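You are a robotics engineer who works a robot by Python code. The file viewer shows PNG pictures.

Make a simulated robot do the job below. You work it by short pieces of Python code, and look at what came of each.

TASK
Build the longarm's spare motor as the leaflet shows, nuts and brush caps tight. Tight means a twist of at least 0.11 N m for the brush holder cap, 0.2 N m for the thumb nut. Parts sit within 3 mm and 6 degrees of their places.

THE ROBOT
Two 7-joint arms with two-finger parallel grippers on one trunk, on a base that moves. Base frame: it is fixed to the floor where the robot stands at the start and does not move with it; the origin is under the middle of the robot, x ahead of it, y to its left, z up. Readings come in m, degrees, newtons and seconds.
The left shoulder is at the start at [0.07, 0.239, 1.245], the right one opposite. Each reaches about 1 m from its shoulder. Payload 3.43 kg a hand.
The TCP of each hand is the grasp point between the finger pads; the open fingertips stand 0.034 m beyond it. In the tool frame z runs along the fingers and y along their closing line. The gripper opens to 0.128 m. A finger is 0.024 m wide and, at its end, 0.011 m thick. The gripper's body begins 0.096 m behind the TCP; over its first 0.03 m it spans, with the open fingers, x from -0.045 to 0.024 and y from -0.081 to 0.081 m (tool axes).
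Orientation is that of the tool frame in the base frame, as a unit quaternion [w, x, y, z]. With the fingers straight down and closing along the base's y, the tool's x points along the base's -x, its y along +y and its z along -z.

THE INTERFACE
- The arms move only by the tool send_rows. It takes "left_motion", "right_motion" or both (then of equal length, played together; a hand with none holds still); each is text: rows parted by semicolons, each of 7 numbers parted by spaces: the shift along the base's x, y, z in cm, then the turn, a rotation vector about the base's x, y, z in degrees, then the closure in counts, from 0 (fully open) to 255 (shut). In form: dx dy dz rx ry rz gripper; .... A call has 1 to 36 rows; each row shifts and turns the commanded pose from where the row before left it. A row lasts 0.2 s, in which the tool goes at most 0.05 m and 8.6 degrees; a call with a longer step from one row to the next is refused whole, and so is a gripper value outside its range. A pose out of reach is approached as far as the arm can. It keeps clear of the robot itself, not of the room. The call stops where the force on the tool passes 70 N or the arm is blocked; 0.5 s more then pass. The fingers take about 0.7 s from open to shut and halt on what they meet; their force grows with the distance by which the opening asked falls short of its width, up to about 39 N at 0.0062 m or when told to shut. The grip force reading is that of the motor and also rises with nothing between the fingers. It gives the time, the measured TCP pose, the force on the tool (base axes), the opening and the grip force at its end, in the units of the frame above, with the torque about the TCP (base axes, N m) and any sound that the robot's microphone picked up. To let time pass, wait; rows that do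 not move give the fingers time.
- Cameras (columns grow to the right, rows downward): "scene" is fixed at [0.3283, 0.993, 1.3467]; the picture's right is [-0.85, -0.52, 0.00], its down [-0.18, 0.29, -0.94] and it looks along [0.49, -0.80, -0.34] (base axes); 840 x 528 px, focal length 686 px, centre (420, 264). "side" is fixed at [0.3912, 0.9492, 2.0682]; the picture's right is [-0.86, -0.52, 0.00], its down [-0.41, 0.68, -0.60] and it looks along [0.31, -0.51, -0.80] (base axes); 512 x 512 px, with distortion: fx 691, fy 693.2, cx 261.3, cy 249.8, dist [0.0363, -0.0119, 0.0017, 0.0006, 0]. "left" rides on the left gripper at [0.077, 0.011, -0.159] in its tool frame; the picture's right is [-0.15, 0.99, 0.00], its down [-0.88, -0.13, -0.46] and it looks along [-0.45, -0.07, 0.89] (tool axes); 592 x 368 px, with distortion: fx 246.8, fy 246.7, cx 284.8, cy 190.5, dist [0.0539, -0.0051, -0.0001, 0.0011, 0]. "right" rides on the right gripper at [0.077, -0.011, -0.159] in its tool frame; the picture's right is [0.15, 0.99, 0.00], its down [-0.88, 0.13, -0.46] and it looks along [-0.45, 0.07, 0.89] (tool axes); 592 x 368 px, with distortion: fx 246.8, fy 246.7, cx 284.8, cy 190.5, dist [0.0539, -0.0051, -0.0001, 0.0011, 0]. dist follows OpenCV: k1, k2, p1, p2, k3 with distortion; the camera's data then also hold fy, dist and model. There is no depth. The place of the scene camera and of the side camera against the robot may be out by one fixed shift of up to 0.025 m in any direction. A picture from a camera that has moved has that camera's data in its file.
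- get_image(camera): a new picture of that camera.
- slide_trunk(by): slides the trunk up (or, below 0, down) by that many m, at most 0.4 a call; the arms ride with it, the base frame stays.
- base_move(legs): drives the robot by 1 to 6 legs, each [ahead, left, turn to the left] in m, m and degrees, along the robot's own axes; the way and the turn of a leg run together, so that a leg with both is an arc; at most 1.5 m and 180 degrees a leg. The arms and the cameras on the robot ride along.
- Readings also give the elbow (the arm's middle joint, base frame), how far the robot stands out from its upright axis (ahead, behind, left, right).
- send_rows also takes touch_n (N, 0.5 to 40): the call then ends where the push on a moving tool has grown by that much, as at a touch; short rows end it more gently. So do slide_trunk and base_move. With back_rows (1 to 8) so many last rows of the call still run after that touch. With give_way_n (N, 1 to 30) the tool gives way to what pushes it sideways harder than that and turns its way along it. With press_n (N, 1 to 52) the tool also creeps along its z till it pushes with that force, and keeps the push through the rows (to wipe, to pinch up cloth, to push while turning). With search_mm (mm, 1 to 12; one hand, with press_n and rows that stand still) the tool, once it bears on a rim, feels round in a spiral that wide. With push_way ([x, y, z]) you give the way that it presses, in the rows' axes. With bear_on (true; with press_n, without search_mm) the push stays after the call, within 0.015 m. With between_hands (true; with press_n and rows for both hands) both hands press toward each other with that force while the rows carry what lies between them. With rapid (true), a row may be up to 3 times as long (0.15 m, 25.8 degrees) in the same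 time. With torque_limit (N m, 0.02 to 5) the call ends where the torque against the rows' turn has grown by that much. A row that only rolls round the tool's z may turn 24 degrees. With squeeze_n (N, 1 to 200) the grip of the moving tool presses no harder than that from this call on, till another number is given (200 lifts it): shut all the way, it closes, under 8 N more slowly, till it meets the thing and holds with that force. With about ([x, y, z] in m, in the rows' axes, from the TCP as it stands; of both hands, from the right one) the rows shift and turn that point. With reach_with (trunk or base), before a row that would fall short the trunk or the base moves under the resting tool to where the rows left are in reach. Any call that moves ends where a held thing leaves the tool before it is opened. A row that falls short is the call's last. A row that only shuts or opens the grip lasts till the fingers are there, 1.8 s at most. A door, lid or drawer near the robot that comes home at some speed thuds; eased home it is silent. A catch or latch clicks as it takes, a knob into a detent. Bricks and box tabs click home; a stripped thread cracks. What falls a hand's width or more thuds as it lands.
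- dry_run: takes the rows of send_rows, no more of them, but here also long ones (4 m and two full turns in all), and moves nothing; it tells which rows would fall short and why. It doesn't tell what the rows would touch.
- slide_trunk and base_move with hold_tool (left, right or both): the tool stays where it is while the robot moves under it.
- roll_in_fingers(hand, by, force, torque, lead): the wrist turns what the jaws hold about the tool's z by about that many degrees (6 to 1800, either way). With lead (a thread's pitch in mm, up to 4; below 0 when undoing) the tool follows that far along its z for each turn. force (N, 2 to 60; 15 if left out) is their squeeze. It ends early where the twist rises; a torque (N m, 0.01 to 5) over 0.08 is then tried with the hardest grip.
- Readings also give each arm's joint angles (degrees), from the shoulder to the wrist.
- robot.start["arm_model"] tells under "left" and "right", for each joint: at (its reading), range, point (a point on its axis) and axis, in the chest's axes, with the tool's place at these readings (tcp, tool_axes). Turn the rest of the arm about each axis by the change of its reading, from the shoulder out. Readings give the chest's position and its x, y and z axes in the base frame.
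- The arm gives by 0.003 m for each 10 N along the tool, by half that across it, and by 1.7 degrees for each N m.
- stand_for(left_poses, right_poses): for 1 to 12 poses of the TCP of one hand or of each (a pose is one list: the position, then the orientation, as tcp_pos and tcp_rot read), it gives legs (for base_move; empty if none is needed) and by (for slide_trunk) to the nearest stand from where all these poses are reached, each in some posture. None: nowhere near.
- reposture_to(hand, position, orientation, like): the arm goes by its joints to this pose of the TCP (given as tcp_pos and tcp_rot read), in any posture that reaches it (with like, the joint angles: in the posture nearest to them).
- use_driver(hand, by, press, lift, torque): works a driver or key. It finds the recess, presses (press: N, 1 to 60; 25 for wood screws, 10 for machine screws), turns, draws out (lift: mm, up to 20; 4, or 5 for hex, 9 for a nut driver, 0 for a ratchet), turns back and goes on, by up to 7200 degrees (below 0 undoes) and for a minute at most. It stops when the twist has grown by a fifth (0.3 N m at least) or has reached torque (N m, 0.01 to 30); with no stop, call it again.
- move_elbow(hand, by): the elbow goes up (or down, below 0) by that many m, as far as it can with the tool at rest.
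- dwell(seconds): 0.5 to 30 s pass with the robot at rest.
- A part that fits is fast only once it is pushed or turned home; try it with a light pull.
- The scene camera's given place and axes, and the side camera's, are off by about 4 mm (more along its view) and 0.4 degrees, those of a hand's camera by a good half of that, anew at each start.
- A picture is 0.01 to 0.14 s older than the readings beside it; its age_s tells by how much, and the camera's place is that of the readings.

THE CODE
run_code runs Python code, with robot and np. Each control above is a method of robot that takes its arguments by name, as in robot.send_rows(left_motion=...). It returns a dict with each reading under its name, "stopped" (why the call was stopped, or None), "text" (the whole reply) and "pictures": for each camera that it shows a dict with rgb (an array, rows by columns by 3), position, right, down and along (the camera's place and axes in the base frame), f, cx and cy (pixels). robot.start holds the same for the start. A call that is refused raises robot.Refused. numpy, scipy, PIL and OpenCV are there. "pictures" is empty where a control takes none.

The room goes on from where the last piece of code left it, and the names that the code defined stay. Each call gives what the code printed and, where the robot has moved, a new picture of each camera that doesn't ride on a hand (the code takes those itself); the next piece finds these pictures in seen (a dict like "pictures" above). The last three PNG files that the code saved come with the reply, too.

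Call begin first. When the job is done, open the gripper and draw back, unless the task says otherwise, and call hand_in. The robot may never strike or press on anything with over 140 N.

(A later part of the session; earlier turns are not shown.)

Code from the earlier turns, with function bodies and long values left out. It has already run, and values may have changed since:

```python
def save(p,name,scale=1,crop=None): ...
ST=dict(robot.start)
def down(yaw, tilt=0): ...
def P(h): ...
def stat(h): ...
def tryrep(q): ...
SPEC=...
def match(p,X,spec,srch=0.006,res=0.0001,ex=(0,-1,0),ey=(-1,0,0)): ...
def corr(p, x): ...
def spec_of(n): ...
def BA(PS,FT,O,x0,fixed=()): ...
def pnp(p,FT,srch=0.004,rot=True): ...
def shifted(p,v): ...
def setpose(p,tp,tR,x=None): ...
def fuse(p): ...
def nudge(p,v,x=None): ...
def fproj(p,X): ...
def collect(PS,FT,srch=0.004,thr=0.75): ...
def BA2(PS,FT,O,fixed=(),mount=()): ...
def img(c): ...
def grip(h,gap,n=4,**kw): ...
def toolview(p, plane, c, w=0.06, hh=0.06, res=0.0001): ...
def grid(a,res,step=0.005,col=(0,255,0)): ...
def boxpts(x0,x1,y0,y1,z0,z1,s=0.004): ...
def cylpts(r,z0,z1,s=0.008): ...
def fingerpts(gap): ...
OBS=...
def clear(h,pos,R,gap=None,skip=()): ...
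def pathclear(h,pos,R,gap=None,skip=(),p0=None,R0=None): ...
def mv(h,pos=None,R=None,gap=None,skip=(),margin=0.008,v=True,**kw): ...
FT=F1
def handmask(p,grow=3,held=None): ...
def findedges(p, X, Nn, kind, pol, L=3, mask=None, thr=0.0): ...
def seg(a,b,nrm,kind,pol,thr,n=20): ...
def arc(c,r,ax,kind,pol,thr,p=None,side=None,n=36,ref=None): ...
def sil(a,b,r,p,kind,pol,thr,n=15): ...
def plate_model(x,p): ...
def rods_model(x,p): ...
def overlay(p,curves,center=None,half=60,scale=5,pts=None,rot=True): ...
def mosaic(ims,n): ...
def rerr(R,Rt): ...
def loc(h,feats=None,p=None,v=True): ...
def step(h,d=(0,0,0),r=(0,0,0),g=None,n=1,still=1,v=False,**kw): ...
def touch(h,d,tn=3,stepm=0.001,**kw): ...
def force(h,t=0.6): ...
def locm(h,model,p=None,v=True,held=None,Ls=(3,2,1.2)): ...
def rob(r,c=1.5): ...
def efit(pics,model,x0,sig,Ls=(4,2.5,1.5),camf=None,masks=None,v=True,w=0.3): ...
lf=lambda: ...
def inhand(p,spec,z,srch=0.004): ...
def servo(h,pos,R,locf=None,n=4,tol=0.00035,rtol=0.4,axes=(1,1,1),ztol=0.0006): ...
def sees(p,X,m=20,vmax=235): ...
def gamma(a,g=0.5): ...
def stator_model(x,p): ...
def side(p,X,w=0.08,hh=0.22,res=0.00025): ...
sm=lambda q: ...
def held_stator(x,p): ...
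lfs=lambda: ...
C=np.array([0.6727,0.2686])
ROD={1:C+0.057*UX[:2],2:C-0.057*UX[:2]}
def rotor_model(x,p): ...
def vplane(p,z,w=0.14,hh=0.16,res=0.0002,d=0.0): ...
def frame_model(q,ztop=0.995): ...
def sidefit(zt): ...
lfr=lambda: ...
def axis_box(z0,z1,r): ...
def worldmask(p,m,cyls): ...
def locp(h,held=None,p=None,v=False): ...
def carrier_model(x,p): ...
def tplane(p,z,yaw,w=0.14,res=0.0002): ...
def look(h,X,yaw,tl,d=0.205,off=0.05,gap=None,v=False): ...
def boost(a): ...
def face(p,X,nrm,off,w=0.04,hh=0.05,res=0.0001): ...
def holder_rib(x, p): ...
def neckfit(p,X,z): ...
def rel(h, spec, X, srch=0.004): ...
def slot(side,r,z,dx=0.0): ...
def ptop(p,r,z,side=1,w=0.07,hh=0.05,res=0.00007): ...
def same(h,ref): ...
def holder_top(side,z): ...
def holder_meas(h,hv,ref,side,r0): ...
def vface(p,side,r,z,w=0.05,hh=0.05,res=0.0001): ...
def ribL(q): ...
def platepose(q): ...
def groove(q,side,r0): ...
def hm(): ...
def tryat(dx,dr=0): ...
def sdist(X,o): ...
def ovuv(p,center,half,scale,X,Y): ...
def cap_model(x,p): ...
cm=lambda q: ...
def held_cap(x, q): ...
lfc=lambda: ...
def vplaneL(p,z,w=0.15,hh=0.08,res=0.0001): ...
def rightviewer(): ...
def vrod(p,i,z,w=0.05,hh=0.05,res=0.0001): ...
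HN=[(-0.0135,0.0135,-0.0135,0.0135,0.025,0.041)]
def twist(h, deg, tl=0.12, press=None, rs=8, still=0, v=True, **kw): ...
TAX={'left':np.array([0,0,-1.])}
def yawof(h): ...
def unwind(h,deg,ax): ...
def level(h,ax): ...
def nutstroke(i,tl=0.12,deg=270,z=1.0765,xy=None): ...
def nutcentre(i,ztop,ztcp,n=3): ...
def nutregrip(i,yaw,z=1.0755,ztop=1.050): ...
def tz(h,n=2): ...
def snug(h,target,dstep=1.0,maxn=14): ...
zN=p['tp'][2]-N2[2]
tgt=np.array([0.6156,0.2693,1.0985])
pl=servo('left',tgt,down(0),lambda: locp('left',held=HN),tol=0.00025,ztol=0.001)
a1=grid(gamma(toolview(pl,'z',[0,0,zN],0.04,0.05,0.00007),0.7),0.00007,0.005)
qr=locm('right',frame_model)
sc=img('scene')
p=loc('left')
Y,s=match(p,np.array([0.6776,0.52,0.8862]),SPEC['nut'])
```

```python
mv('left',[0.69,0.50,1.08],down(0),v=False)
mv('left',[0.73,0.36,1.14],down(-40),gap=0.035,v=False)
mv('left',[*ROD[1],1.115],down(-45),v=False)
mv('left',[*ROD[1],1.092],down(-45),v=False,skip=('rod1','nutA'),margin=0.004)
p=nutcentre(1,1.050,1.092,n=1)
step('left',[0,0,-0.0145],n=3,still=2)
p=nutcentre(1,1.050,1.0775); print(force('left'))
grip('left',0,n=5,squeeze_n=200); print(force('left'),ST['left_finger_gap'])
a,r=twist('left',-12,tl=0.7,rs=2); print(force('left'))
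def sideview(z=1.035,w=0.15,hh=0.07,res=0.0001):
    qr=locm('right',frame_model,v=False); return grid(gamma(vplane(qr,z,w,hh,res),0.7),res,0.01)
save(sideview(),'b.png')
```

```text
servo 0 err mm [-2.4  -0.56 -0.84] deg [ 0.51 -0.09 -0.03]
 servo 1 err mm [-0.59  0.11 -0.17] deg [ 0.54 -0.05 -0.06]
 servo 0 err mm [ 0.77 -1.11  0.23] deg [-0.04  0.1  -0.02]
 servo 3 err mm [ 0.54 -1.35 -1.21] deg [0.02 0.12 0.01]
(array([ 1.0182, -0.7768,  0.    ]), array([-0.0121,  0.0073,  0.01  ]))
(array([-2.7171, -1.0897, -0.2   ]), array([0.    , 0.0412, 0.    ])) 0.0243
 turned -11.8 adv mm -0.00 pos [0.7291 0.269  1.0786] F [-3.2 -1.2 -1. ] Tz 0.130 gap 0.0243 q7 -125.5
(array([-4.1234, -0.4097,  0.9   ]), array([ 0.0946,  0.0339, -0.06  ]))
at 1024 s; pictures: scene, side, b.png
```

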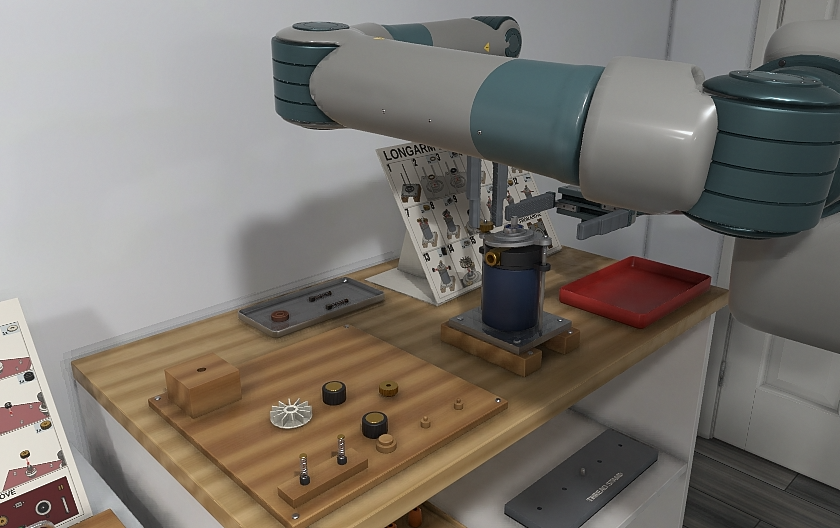

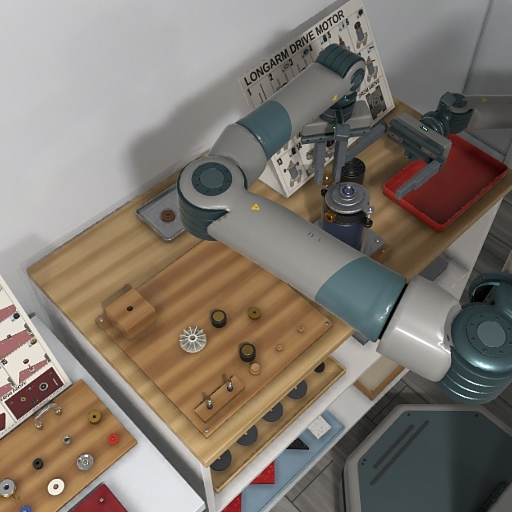

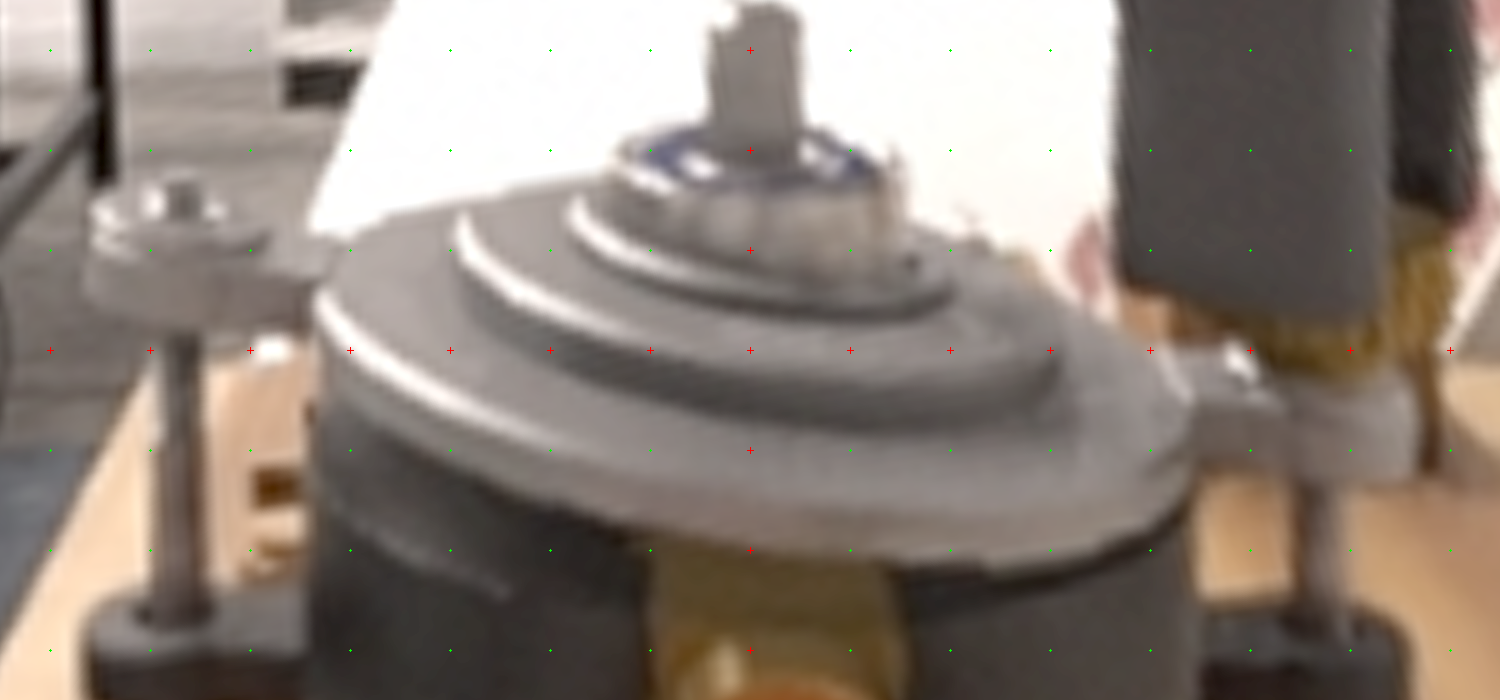

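```python
def nutcentre(i,ztop,ztcp,n=6):
    X=np.array([*ROD[i],ztop])
    return servo('left',[*ROD[i],ztcp],down(yawof('left')),lambda: rel('left','nutrod',X),n=n,tol=0.0005,ztol=0.001)
def setyaw(yaw):
    y=(yawof('left')+90)%360-90
    if abs(yaw-y)>1: unwind('left',abs(yaw-y),TAX['left']*np.sign(yaw-y))
def nutturn(i,deg,ztop,z,yaw0=None,tl=0.15,gapo=0.033,rs=8,press=None,sq=30):
    grip('left',gapo,n=3)
    step('left',[0,0,z+0.001-P('left')[2]],still=1)
    setyaw((222 if deg>0 else -45) if yaw0 is None else yaw0)
    p=nutcentre(i,ztop,z)
    grip('left',0,n=5,squeeze_n=sq)
    return twist('left',deg,tl=tl,press=press,rs=rs)
ims=[]
for k in range(2):
    a,r=nutturn(1,-265,1.050,1.078,tl=0.3); ims.append(sideview(hh=0.06))
save(mosaic(ims,1),'b.png')
```

```text
servo 0 err mm [ 0.1  -0.9  -1.53] deg [-0.22 -0.24  0.02]
 servo 1 err mm [-0.21 -0.26 -0.18] deg [0.12 0.04 0.08]
 turned -264.9 adv mm 0.20 pos [0.7301 0.2682 1.0778] F [ 2.1 -2.1 -0.2] Tz 0.000 gap 0.0248 q7 125.4
 servo 0 err mm [-0.24  0.59 -1.35] deg [ 0.03 -0.05  0.03]
 servo 6 err mm [ 0.03 -0.88 -1.15] deg [ 0.01 -0.   -0.17]
 turned -264.7 adv mm 0.00 pos [0.7295 0.267  1.078 ] F [-0.4 -1.2  3.4] Tz 0.060 gap 0.0249 q7 125.3
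at 1059 s; pictures: scene, side, b.png
```

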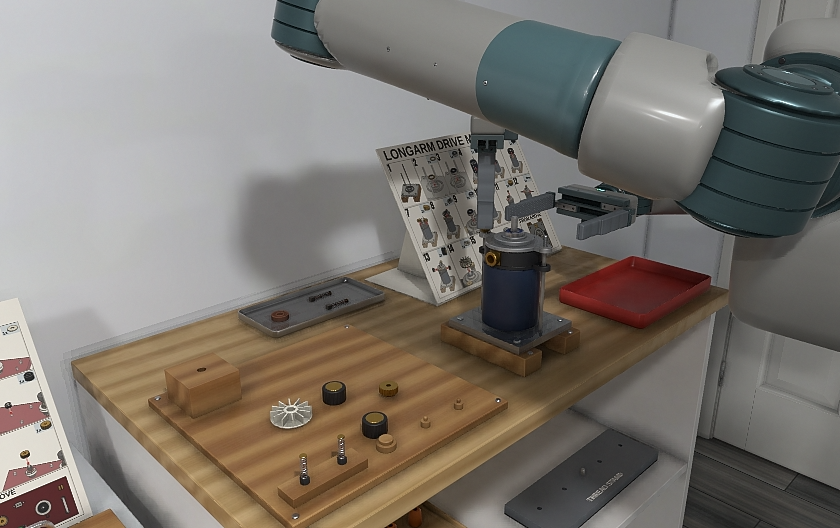

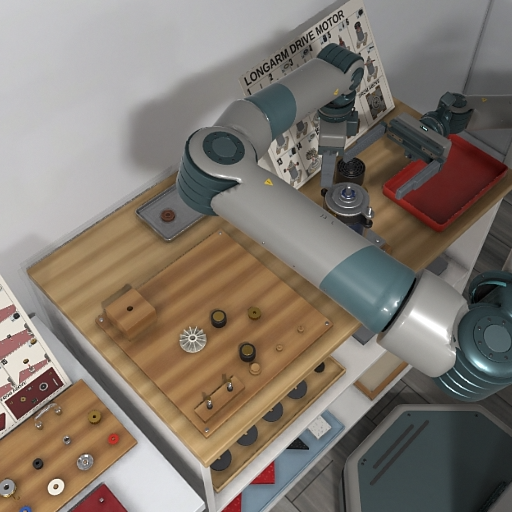

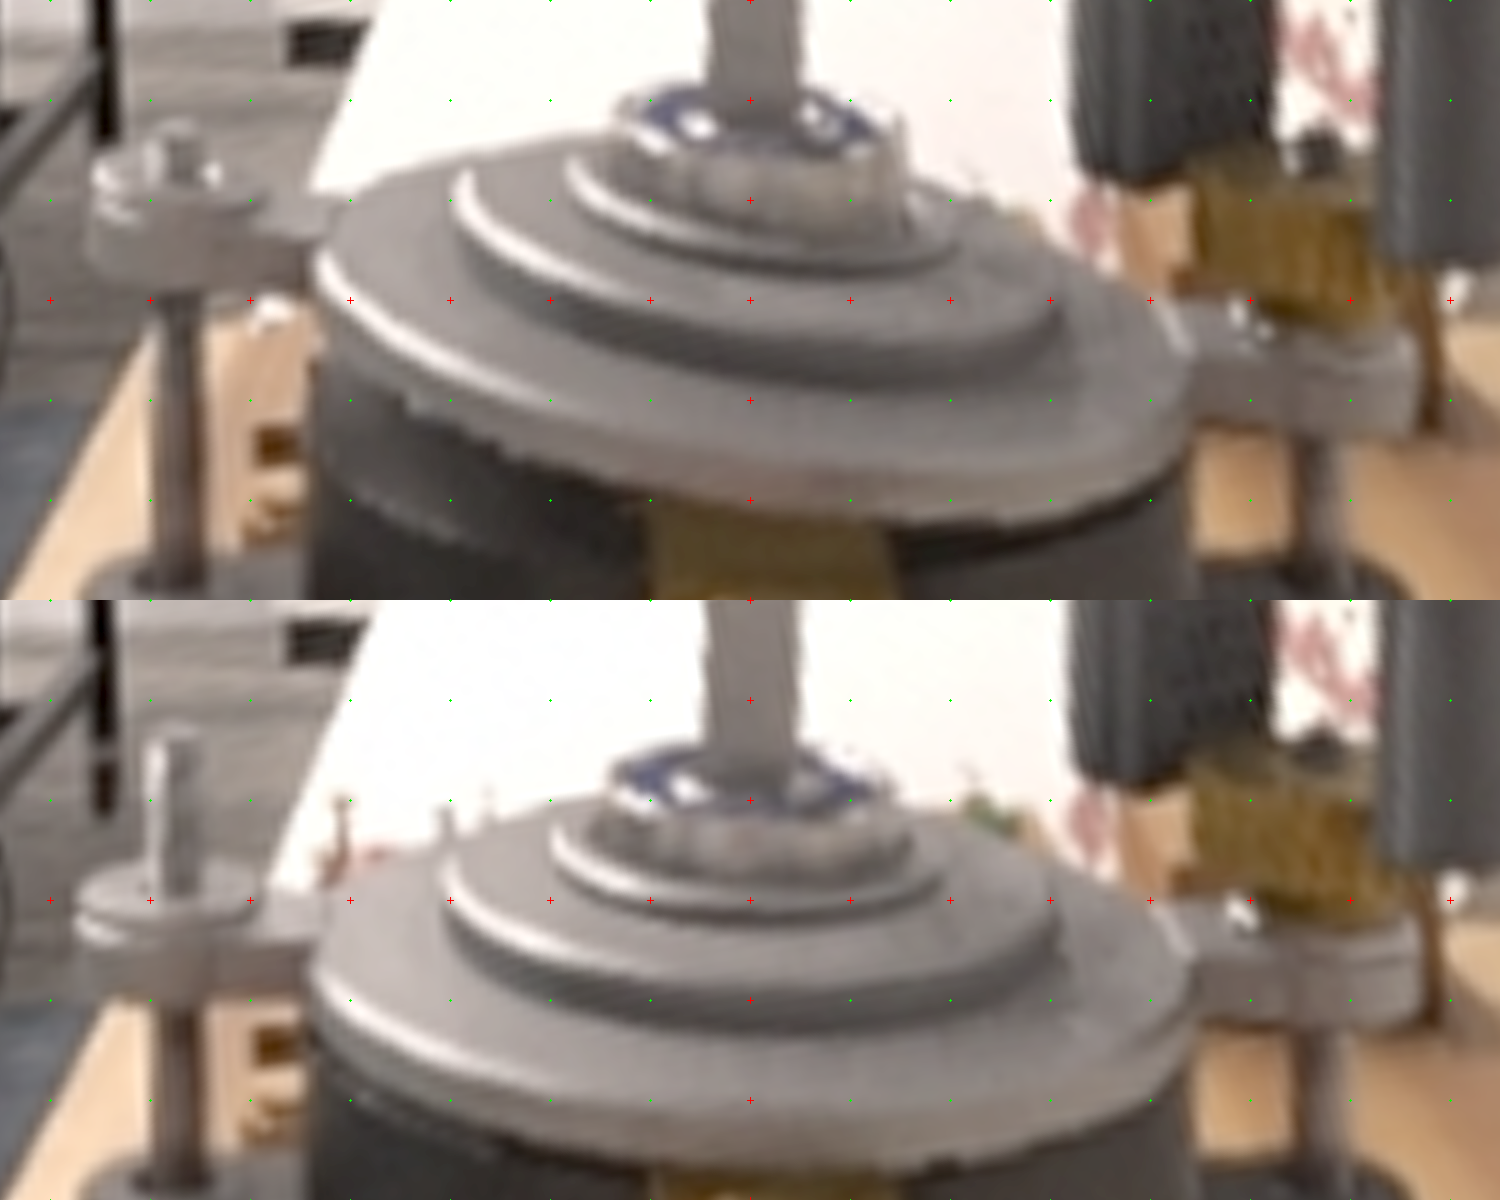

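```python
a,r=nutturn(1,-135,1.051,1.078,tl=0.3)
grip('left',0.035,n=3); step('left',[0,0,0.035],n=2)
qr=locm('right',frame_model)
save(grid(vplane(qr,1.04,0.15,0.05,0.0001),0.0001,0.005),'b.png')
save(grid(gamma(vplane(qr,1.0,0.15,0.08,0.0001),0.7),0.0001,0.01),'c.png')
sc=img('scene'); save(sc,'s.png',6,(450,200,580,300))
```

```text
servo 0 err mm [-1.15  0.67 -1.2 ] deg [ 0.06 -0.21  0.1 ]
 servo 6 err mm [-0.36 -0.03 -0.06] deg [ 0.08 -0.22  0.07]
 turned -135.4 adv mm -0.39 pos [0.7294 0.2663 1.0784] F [ 0.3 -4.6 -0.9] Tz 0.011 gap 0.0249 q7 -2.7
locm corr [-1.1  0.5 -0. ] [ 0.02  0.05 -0.  ] tp [0.6702 0.1664 1.0459]
at 1080 s; pictures: scene, side, b.png, c.png, s.png
```

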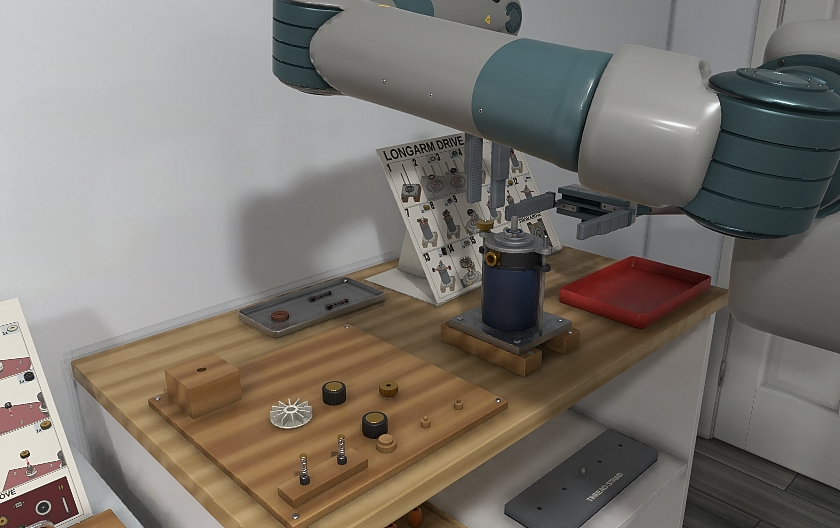

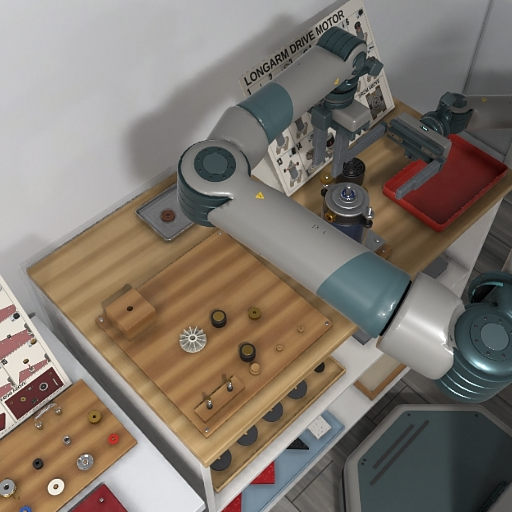

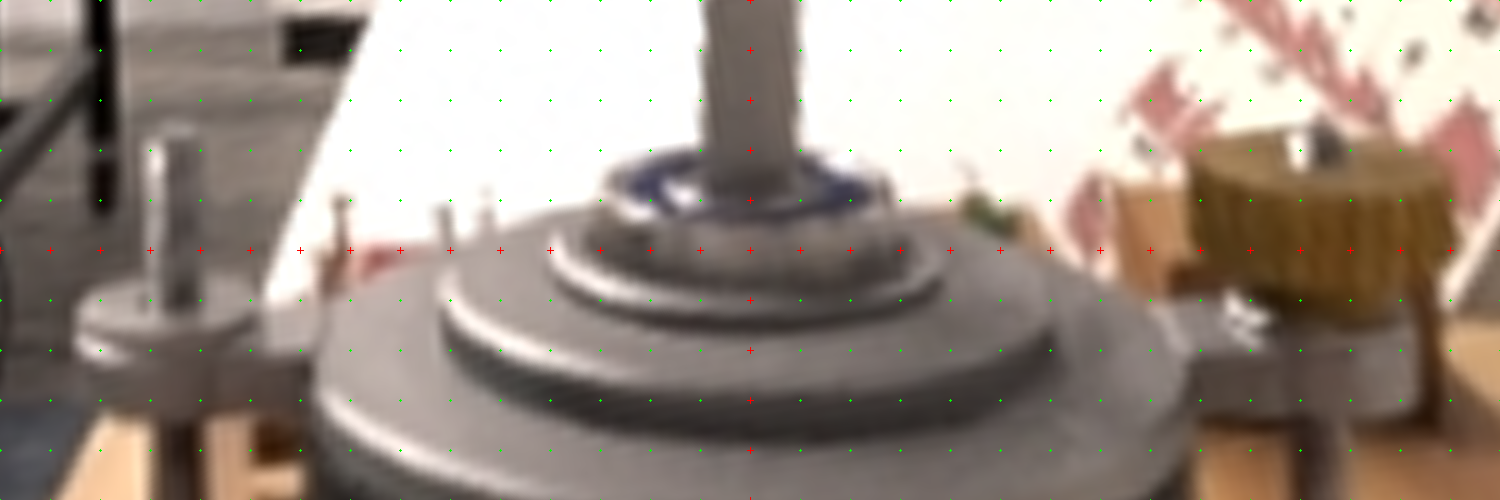

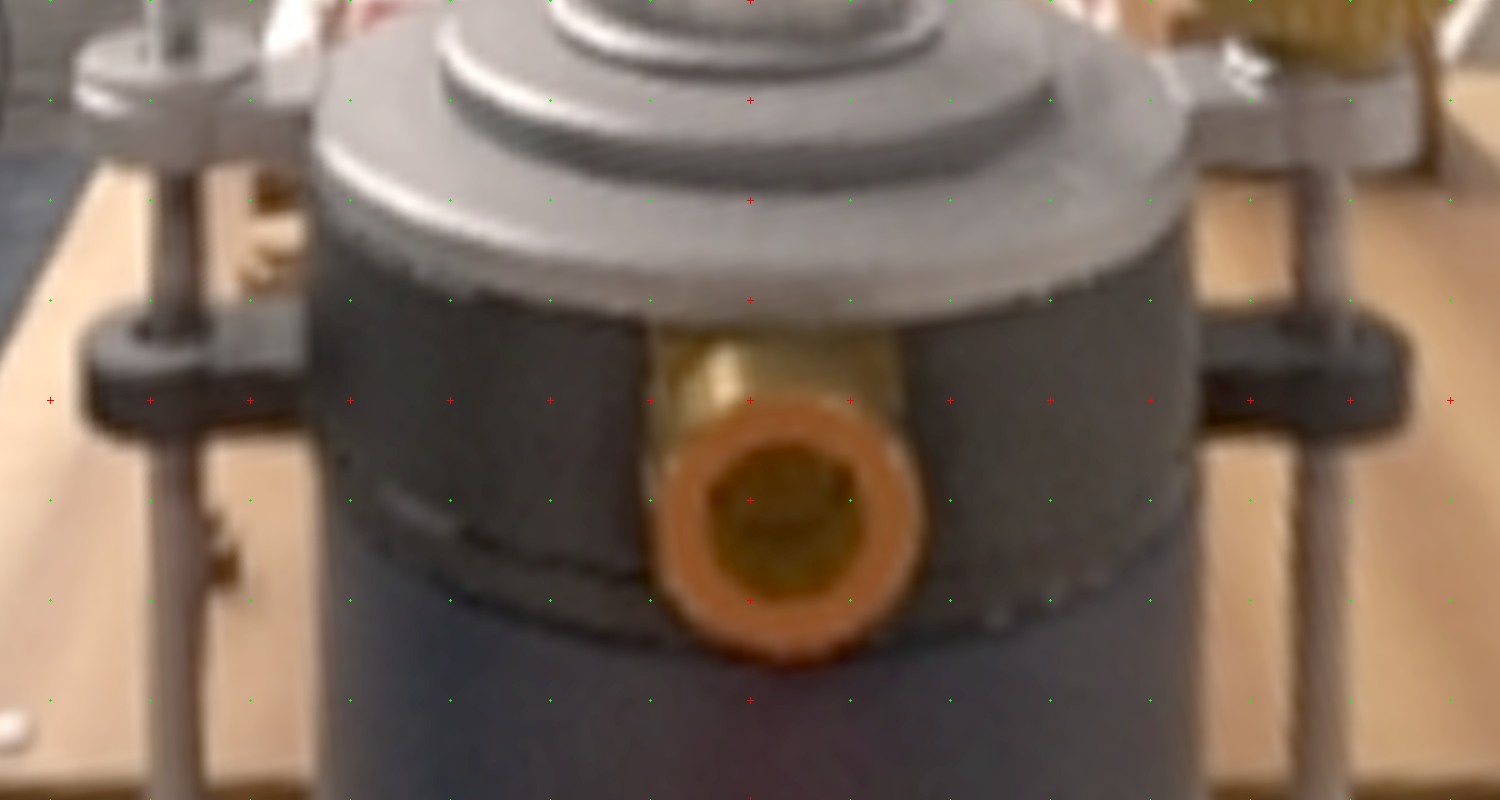

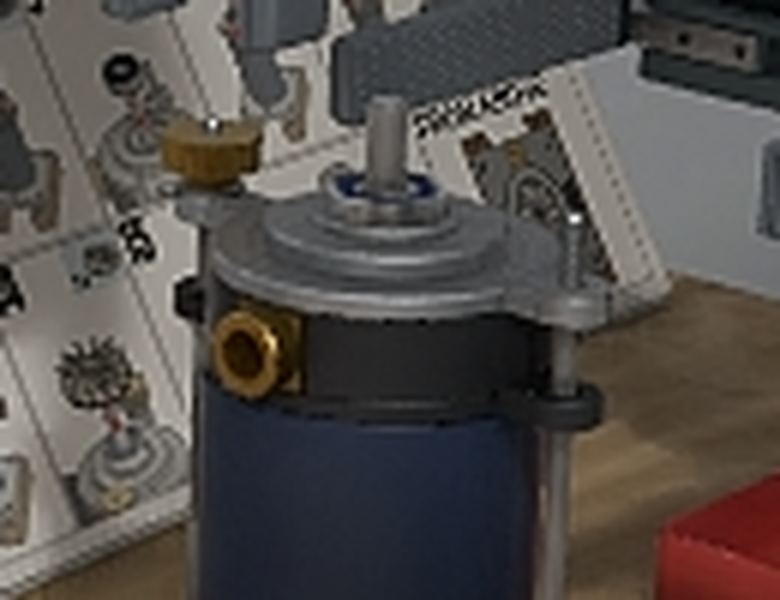

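```python
OBS['ear2']=('c',*ROD[2],0.0095,1.037); OBS['brg2']=('c',C[0],C[1],0.016,1.048); OBS['boss']=('c',C[0],C[1],0.031,1.04); OBS['nutA']=('c',*ROD[1],0.0135,1.05)
N2=FT['nut2'].copy()
mv('left',[0.72,0.36,1.14],down(45),v=False)
mv('left',[0.68,0.51,1.05],down(0),v=False)
mv('left',[N2[0],N2[1],0.93],down(0),gap=0.036,v=False,skip=('nut2',))
p=loc('left')
step('left',np.array([N2[0],N2[1],0.9125])-p['tp'],n=3,still=2)
p=servo('left',[N2[0],N2[1],0.9120],down(0),n=4)
zN=p['tp'][2]-N2[2]; o=inhand(p,SPEC['nut'],zN)
grip('left',0,n=6,squeeze_n=25); stat('left')
p=loc('left'); zN=p['tp'][2]-N2[2]; o=inhand(p,SPEC['nut'],zN)
a1=grid(gamma(toolview(p,'z',[0,0,zN],0.05,0.04,0.0001),0.7),0.0001,0.005)
step('left',[0,0,0.005],n=3); step('left',[0,0,0.04],n=2); stat('left')
FT.pop('nut2'); OBS.pop('nut2')
p=img('left'); oN=inhand(p,SPEC['nut'],zN)
a2=grid(gamma(toolview(p,'z',[0,0,zN],0.05,0.04,0.0001),0.7),0.0001,0.005)
save(mosaic([a1,a2],2),'c.png')
mv('left',[0.66,0.48,1.10],down(0),v=False)
mv('left',[0.62,0.36,1.135],down(0),v=False)
mv('left',[ROD[2][0]-0.0006,ROD[2][1],1.11],down(0),v=False)
pl=locp('left',held=HN,v=True)
tgt=np.array([0.6161+oN[0],0.2693,1.0985])
step('left',tgt-pl['tp'],n=2,still=2)
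pl=servo('left',tgt,down(0),lambda: locp('left',held=HN),tol=0.00025,ztol=0.001)
qr=locm('right',frame_model)
save(grid(gamma(vrod(qr,2,1.055,0.05,0.05,0.00007),0.7),0.00007,0.005),'b.png'); print(pl['tp'],P('left'))
```

```text
loc ['cap1', 'cap2', 'fan', 'nut2'] corr [-0.9 -0.3  0.1] tp [0.6787 0.5202 0.9311] res 0.78
 servo 0 err mm [ 0.34 -0.25 -1.05] deg [-0.11 -0.23  0.31]
 servo 4 err mm [-0.19 -0.13 -0.17] deg [ 0.18 -0.12 -0.08]
in hand [ 0.1  -0.   25.97] 0.87
left t 1091.7 pos [0.678  0.5214 0.9117] z [-0.002 -0.002 -1.   ] y [-0.002  1.    -0.002] F [-0.5 -0.1  0.1] T [-0.03  0.    0.01] gap 0.0247 gf 23.1 stop None
loc ['cap1', 'cap2', 'fan', 'nut2'] corr [-0.5  0.4  0.2] tp [0.6778 0.5217 0.912 ] res 0.53
in hand [ 0.1   0.   25.79] 0.83
left t 1093.6 pos [0.6775 0.5209 0.9555] z [-0.002 -0.002 -1.   ] y [-0.002  1.    -0.002] F [ 0.1  0.  -0.3] T [-0.02  0.01 -0.01] gap 0.0247 gf 22.4 stop None
in hand [-0.6  -0.   25.79] 0.88
locp corr [ 1.1  0.4 -0.2] [ 0.03 -0.05 -0.03] tp [0.6157 0.2702 1.1092]
 servo 0 err mm [ 0.87 -1.23 -0.83] deg [ 0.13  0.01 -0.2 ]
 servo 3 err mm [-0.17 -0.03  0.04] deg [ 0.11  0.05 -0.14]
locm corr [-0.5  0.2 -0. ] [ 0.01  0.04 -0.02] tp [0.6703 0.1671 1.0462]
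[0.6157 0.2693 1.0985] [0.6146 0.2689 1.0986]
at 1101 s; pictures: scene, side, c.png, b.png
```

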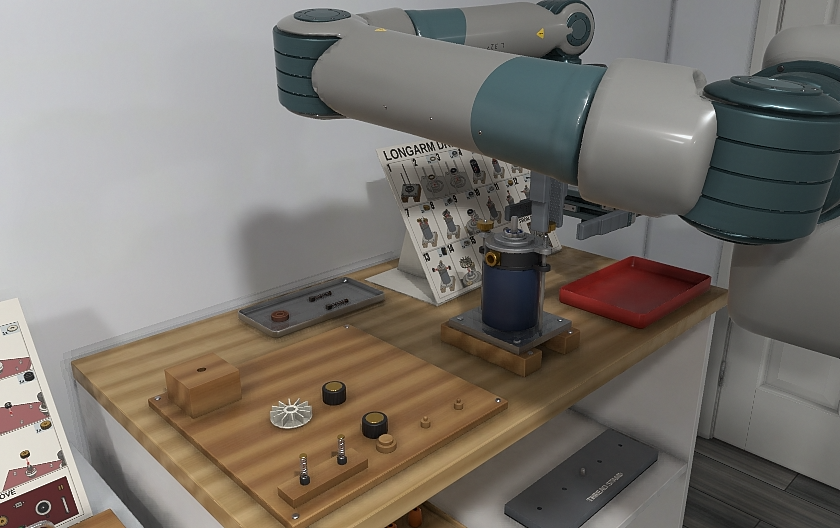

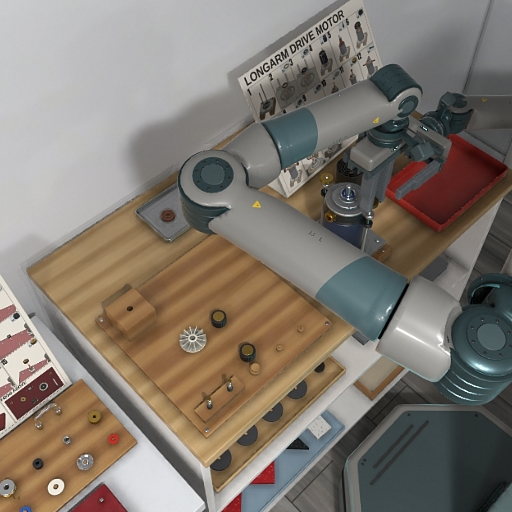

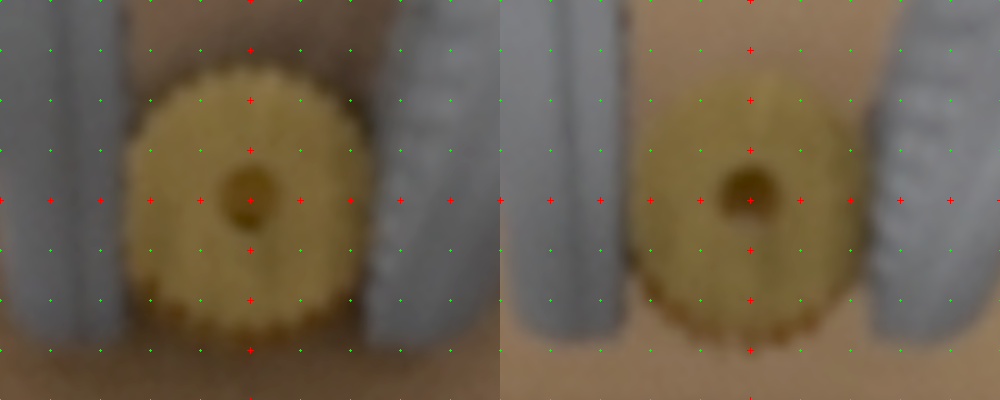

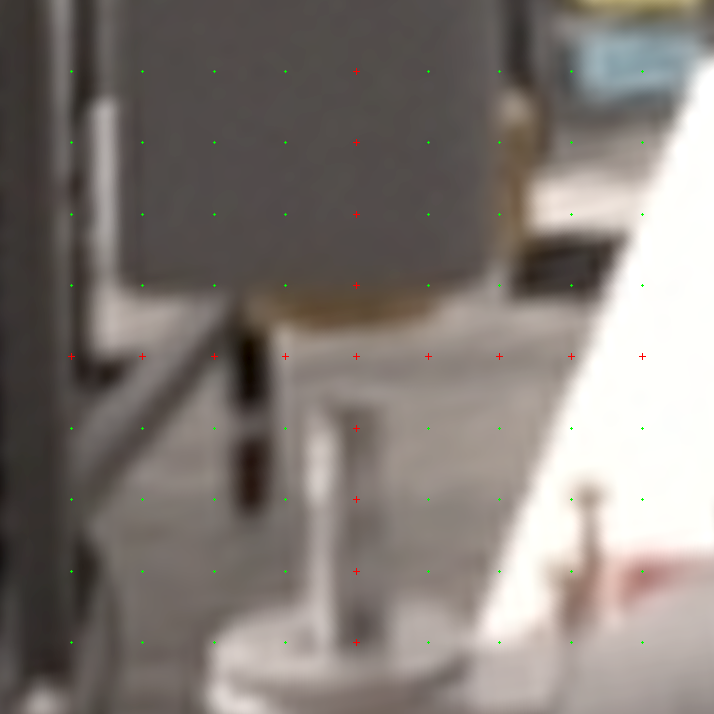

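```python
touch('left',[0.0001,0,-0.0145],5,0.0004)
print(force('left')); pl=locp('left',held=HN,v=True)
if not ST['stopped']:
    touch('left',[0,0,-0.007],5,0.0003); print(force('left')); pl=locp('left',held=HN,v=True)
a1=grid(gamma(toolview(pl,'z',[0,0,zN],0.04,0.05,0.00007),0.7),0.00007,0.005); save(a1,'a.png')
```

```text
left t 1108.7 pos [0.6148 0.2692 1.0846] z [ 0.002 -0.002 -1.   ] y [-0.004  1.    -0.002] F [ 0.7 -0.7 -0.1] T [-0.04 -0.02  0.  ] gap 0.0247 gf 23.1 stop None
(array([ 0.9934, -1.5043, -0.4   ]), array([-0.017 , -0.0558,  0.01  ]))
locp corr [ 0.9  0.2 -0.2] [ 0.01 -0.03 -0.03] tp [0.6158 0.2699 1.084 ]
   >> stopped in row 23 (left hand): the force on the tool changed by as much as was asked; the commanded pose now lies on the row's line, as far along as the tool got
left t 1114.5 pos [0.6158 0.2689 1.0788] z [ 0.    -0.004 -1.   ] y [-0.004  1.    -0.004] F [ 1.  -1.2 -0.2] T [-0.13  0.01  0.05] gap 0.0247 gf 22.9 stop stopped in row 23 (left hand): the force on the tool changed by as much as was asked; the commanded pose now lies on the row's line, as far along as the tool got
(array([ 1.6971, -1.0197, -1.3   ]), array([-0.1358, -0.0339,  0.02  ]))
locp corr [ 0.9  0.2 -0.2] [ 0.01 -0.03 -0.04] tp [0.6163 0.2692 1.079 ]
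at 1115 s; pictures: scene, side, a.png
```

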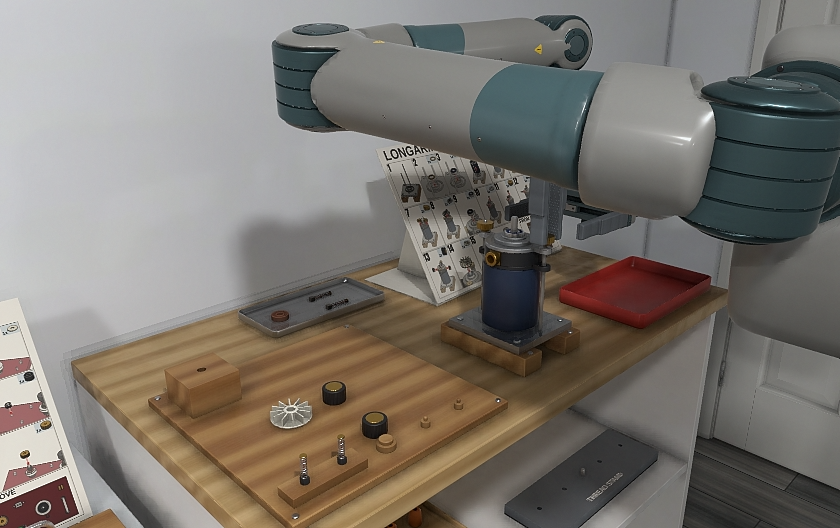

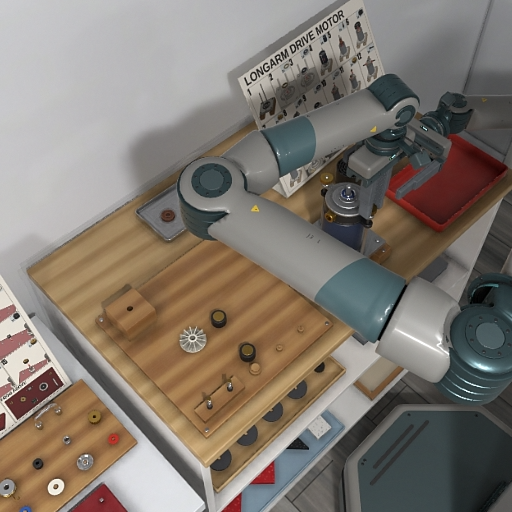

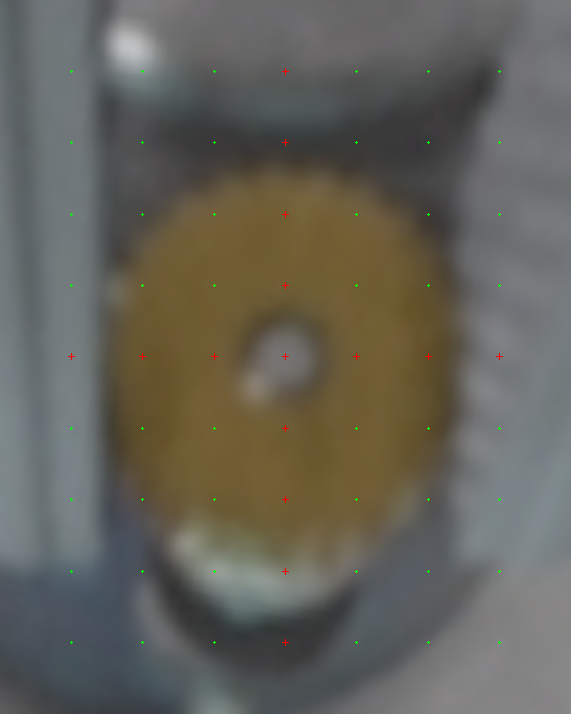

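```python
print(ST['left_joint angles'],ST["left joints allow a turn about the tool's z of"])
a,r=twist('left',40,tl=0.15,press=3,rs=6); tot2=a
ims=[]
for k in range(4):
    a,r=nutturn(2,265,1.052,1.078,tl=0.12,press=3); tot2+=a; ims.append(sideview(z=1.04,hh=0.035))
    if r['stopped']: break
print(tot2); save(mosaic(ims,1),'b.png')
```

```text
[95.5, 15.8, -83.7, 122.4, -81.7, 93.4, -72.6] [100.0, -250.0]
 turned 40.0 adv mm 0.10 pos [0.6161 0.2688 1.0787] F [ 1.8 -0.8  2.5] Tz -0.040 gap 0.0247 q7 -112.4
 servo 0 err mm [-0.35 -0.58 -1.89] deg [0.03 0.14 0.01]
 servo 1 err mm [ 0.09  0.29 -0.39] deg [0.05 0.13 0.1 ]
 turned 264.8 adv mm 2.80 pos [0.6165 0.2677 1.0765] F [ 4.8 -0.5  2.2] Tz -0.020 gap 0.0249 q7 -114.6
 servo 0 err mm [ 0.27  0.12 -0.21] deg [-0.18 -0.15 -0.06]
 turned 265.0 adv mm -0.40 pos [0.6157 0.2688 1.0786] F [2.4 0.5 2.9] Tz -0.010 gap 0.0249 q7 -114.5
 servo 0 err mm [ 0.94  1.36 -0.03] deg [-0.28 -0.24 -0.  ]
 servo 6 err mm [-0.42 -0.33  0.27] deg [-0.12 -0.05  0.09]
 turned 264.9 adv mm 0.50 pos [0.6144 0.27   1.0776] F [-4.1  0.5  3.2] Tz -0.010 gap 0.0246 q7 -115.4
 servo 0 err mm [-0.33 -0.04  0.88] deg [-0.18 -0.23  0.02]
 turned 265.0 adv mm 0.30 pos [0.6142 0.2701 1.0765] F [-2.5 -1.3  3.1] Tz -0.020 gap 0.0247 q7 -115.5
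1099.6372960452184
at 1196 s; pictures: scene, side, b.png
```

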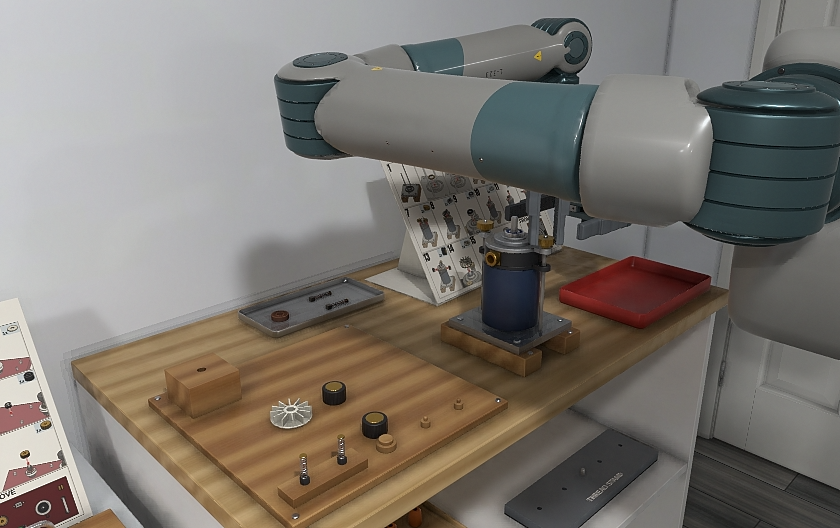

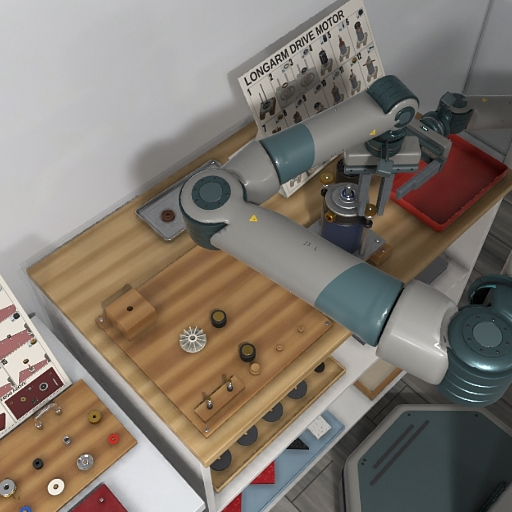

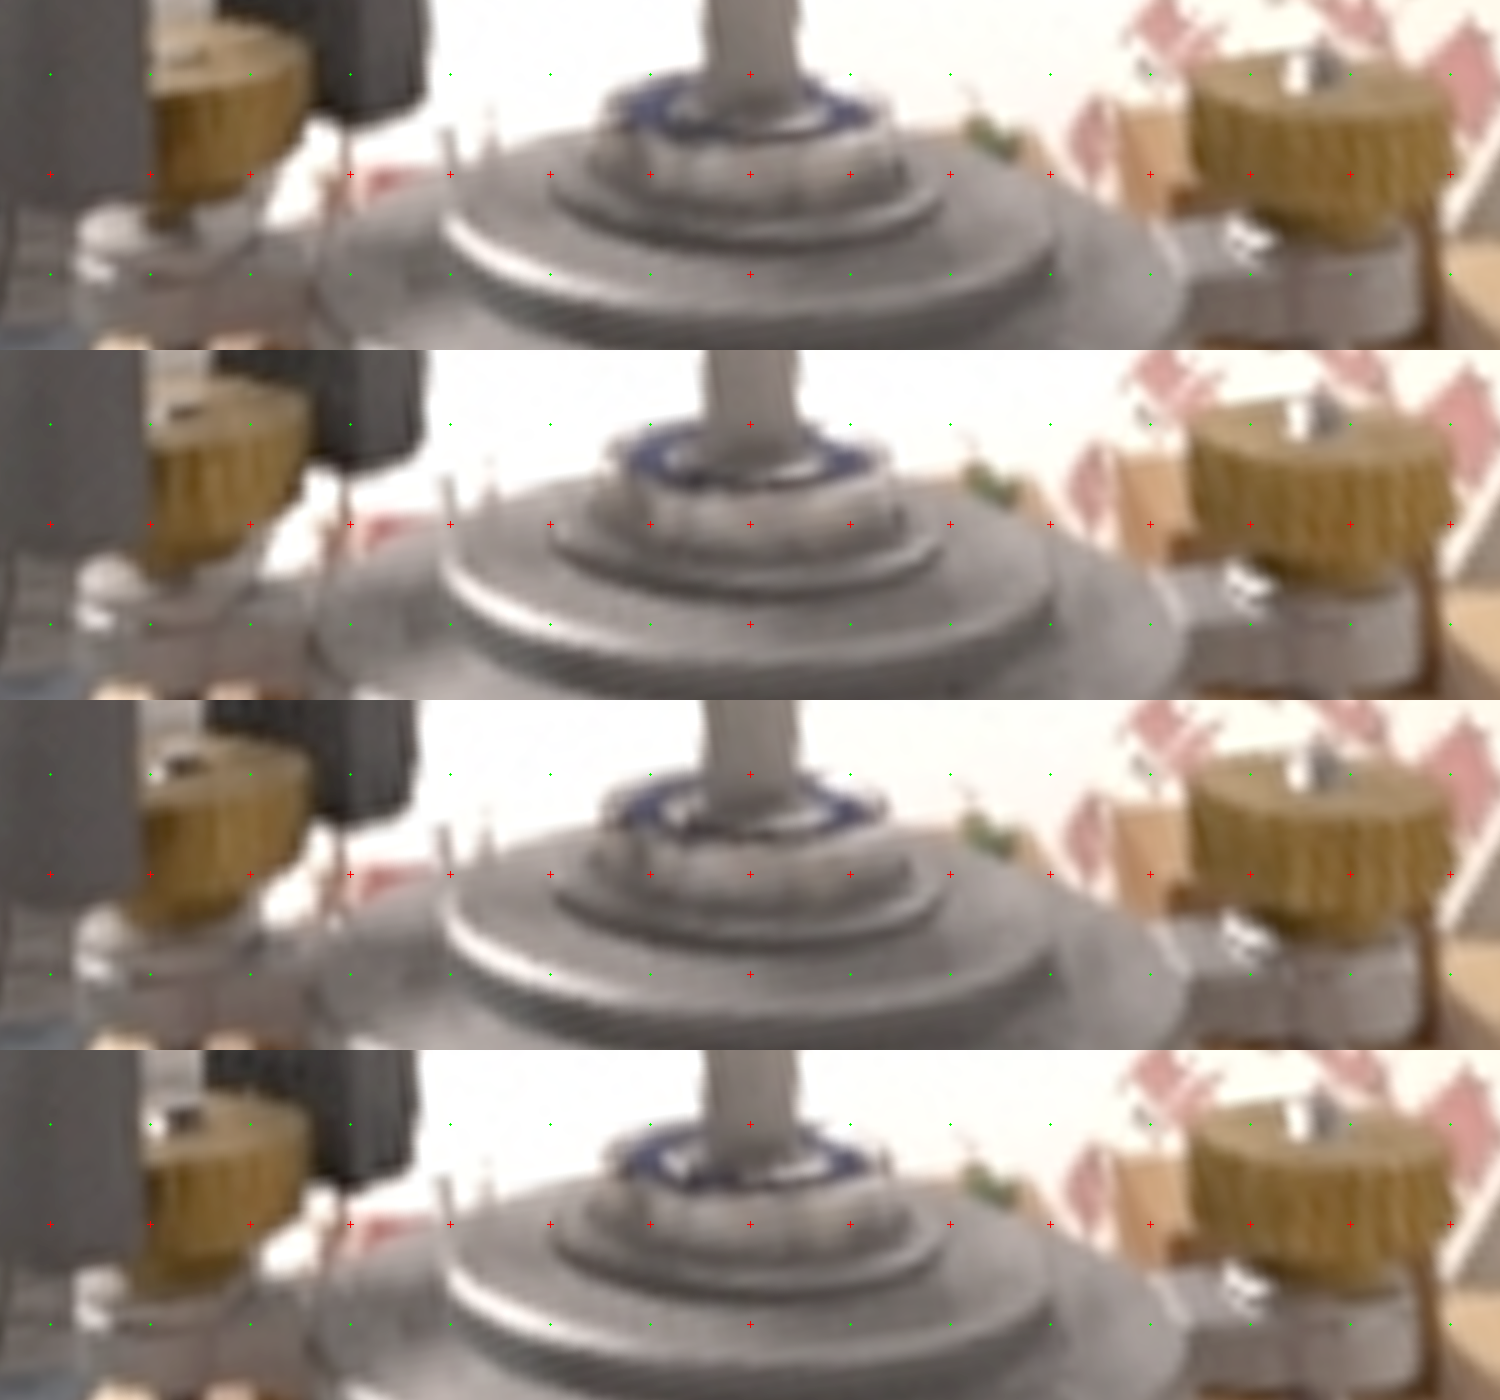

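```python
ims=[]
for k in range(3):
    a,r=nutturn(2,170,1.051,1.077,yaw0=130,tl=0.12,press=3,rs=5); tot2+=a; ims.append(sideview(z=1.04,hh=0.035)); print(tot2,tz('left'))
    if r['stopped']: break
save(mosaic(ims,1),'b.png')
```

```text
servo 0 err mm [-0.61 -0.41 -1.39] deg [ 0.14 -0.21  0.04]
 servo 1 err mm [0.26 0.08 0.07] deg [ 0.08 -0.2   0.1 ]
 turned 169.8 adv mm 0.60 pos [0.6145 0.2695 1.0759] F [-0.8  0.1  1.4] Tz -0.060 gap 0.0243 q7 -112.0
1269.4731284009085 0.0501960386277296
 servo 0 err mm [ 0.77 -0.38 -0.97] deg [-0.1  -0.18 -0.  ]
 servo 2 err mm [ 0.    0.23 -0.85] deg [-0.06 -0.19  0.11]
   >> stopped in row 34 (left hand): the torque grew by the amount asked; the commanded pose is now the measured one
 turned 161.4 adv mm 0.49 pos [0.6147 0.2692 1.0768] F [-1.2  1.   0.8] Tz 0.080 gap 0.0249 q7 -103.6
1430.8392030518523 -0.05519052681643958
at 1232 s; pictures: scene, side, b.png
```

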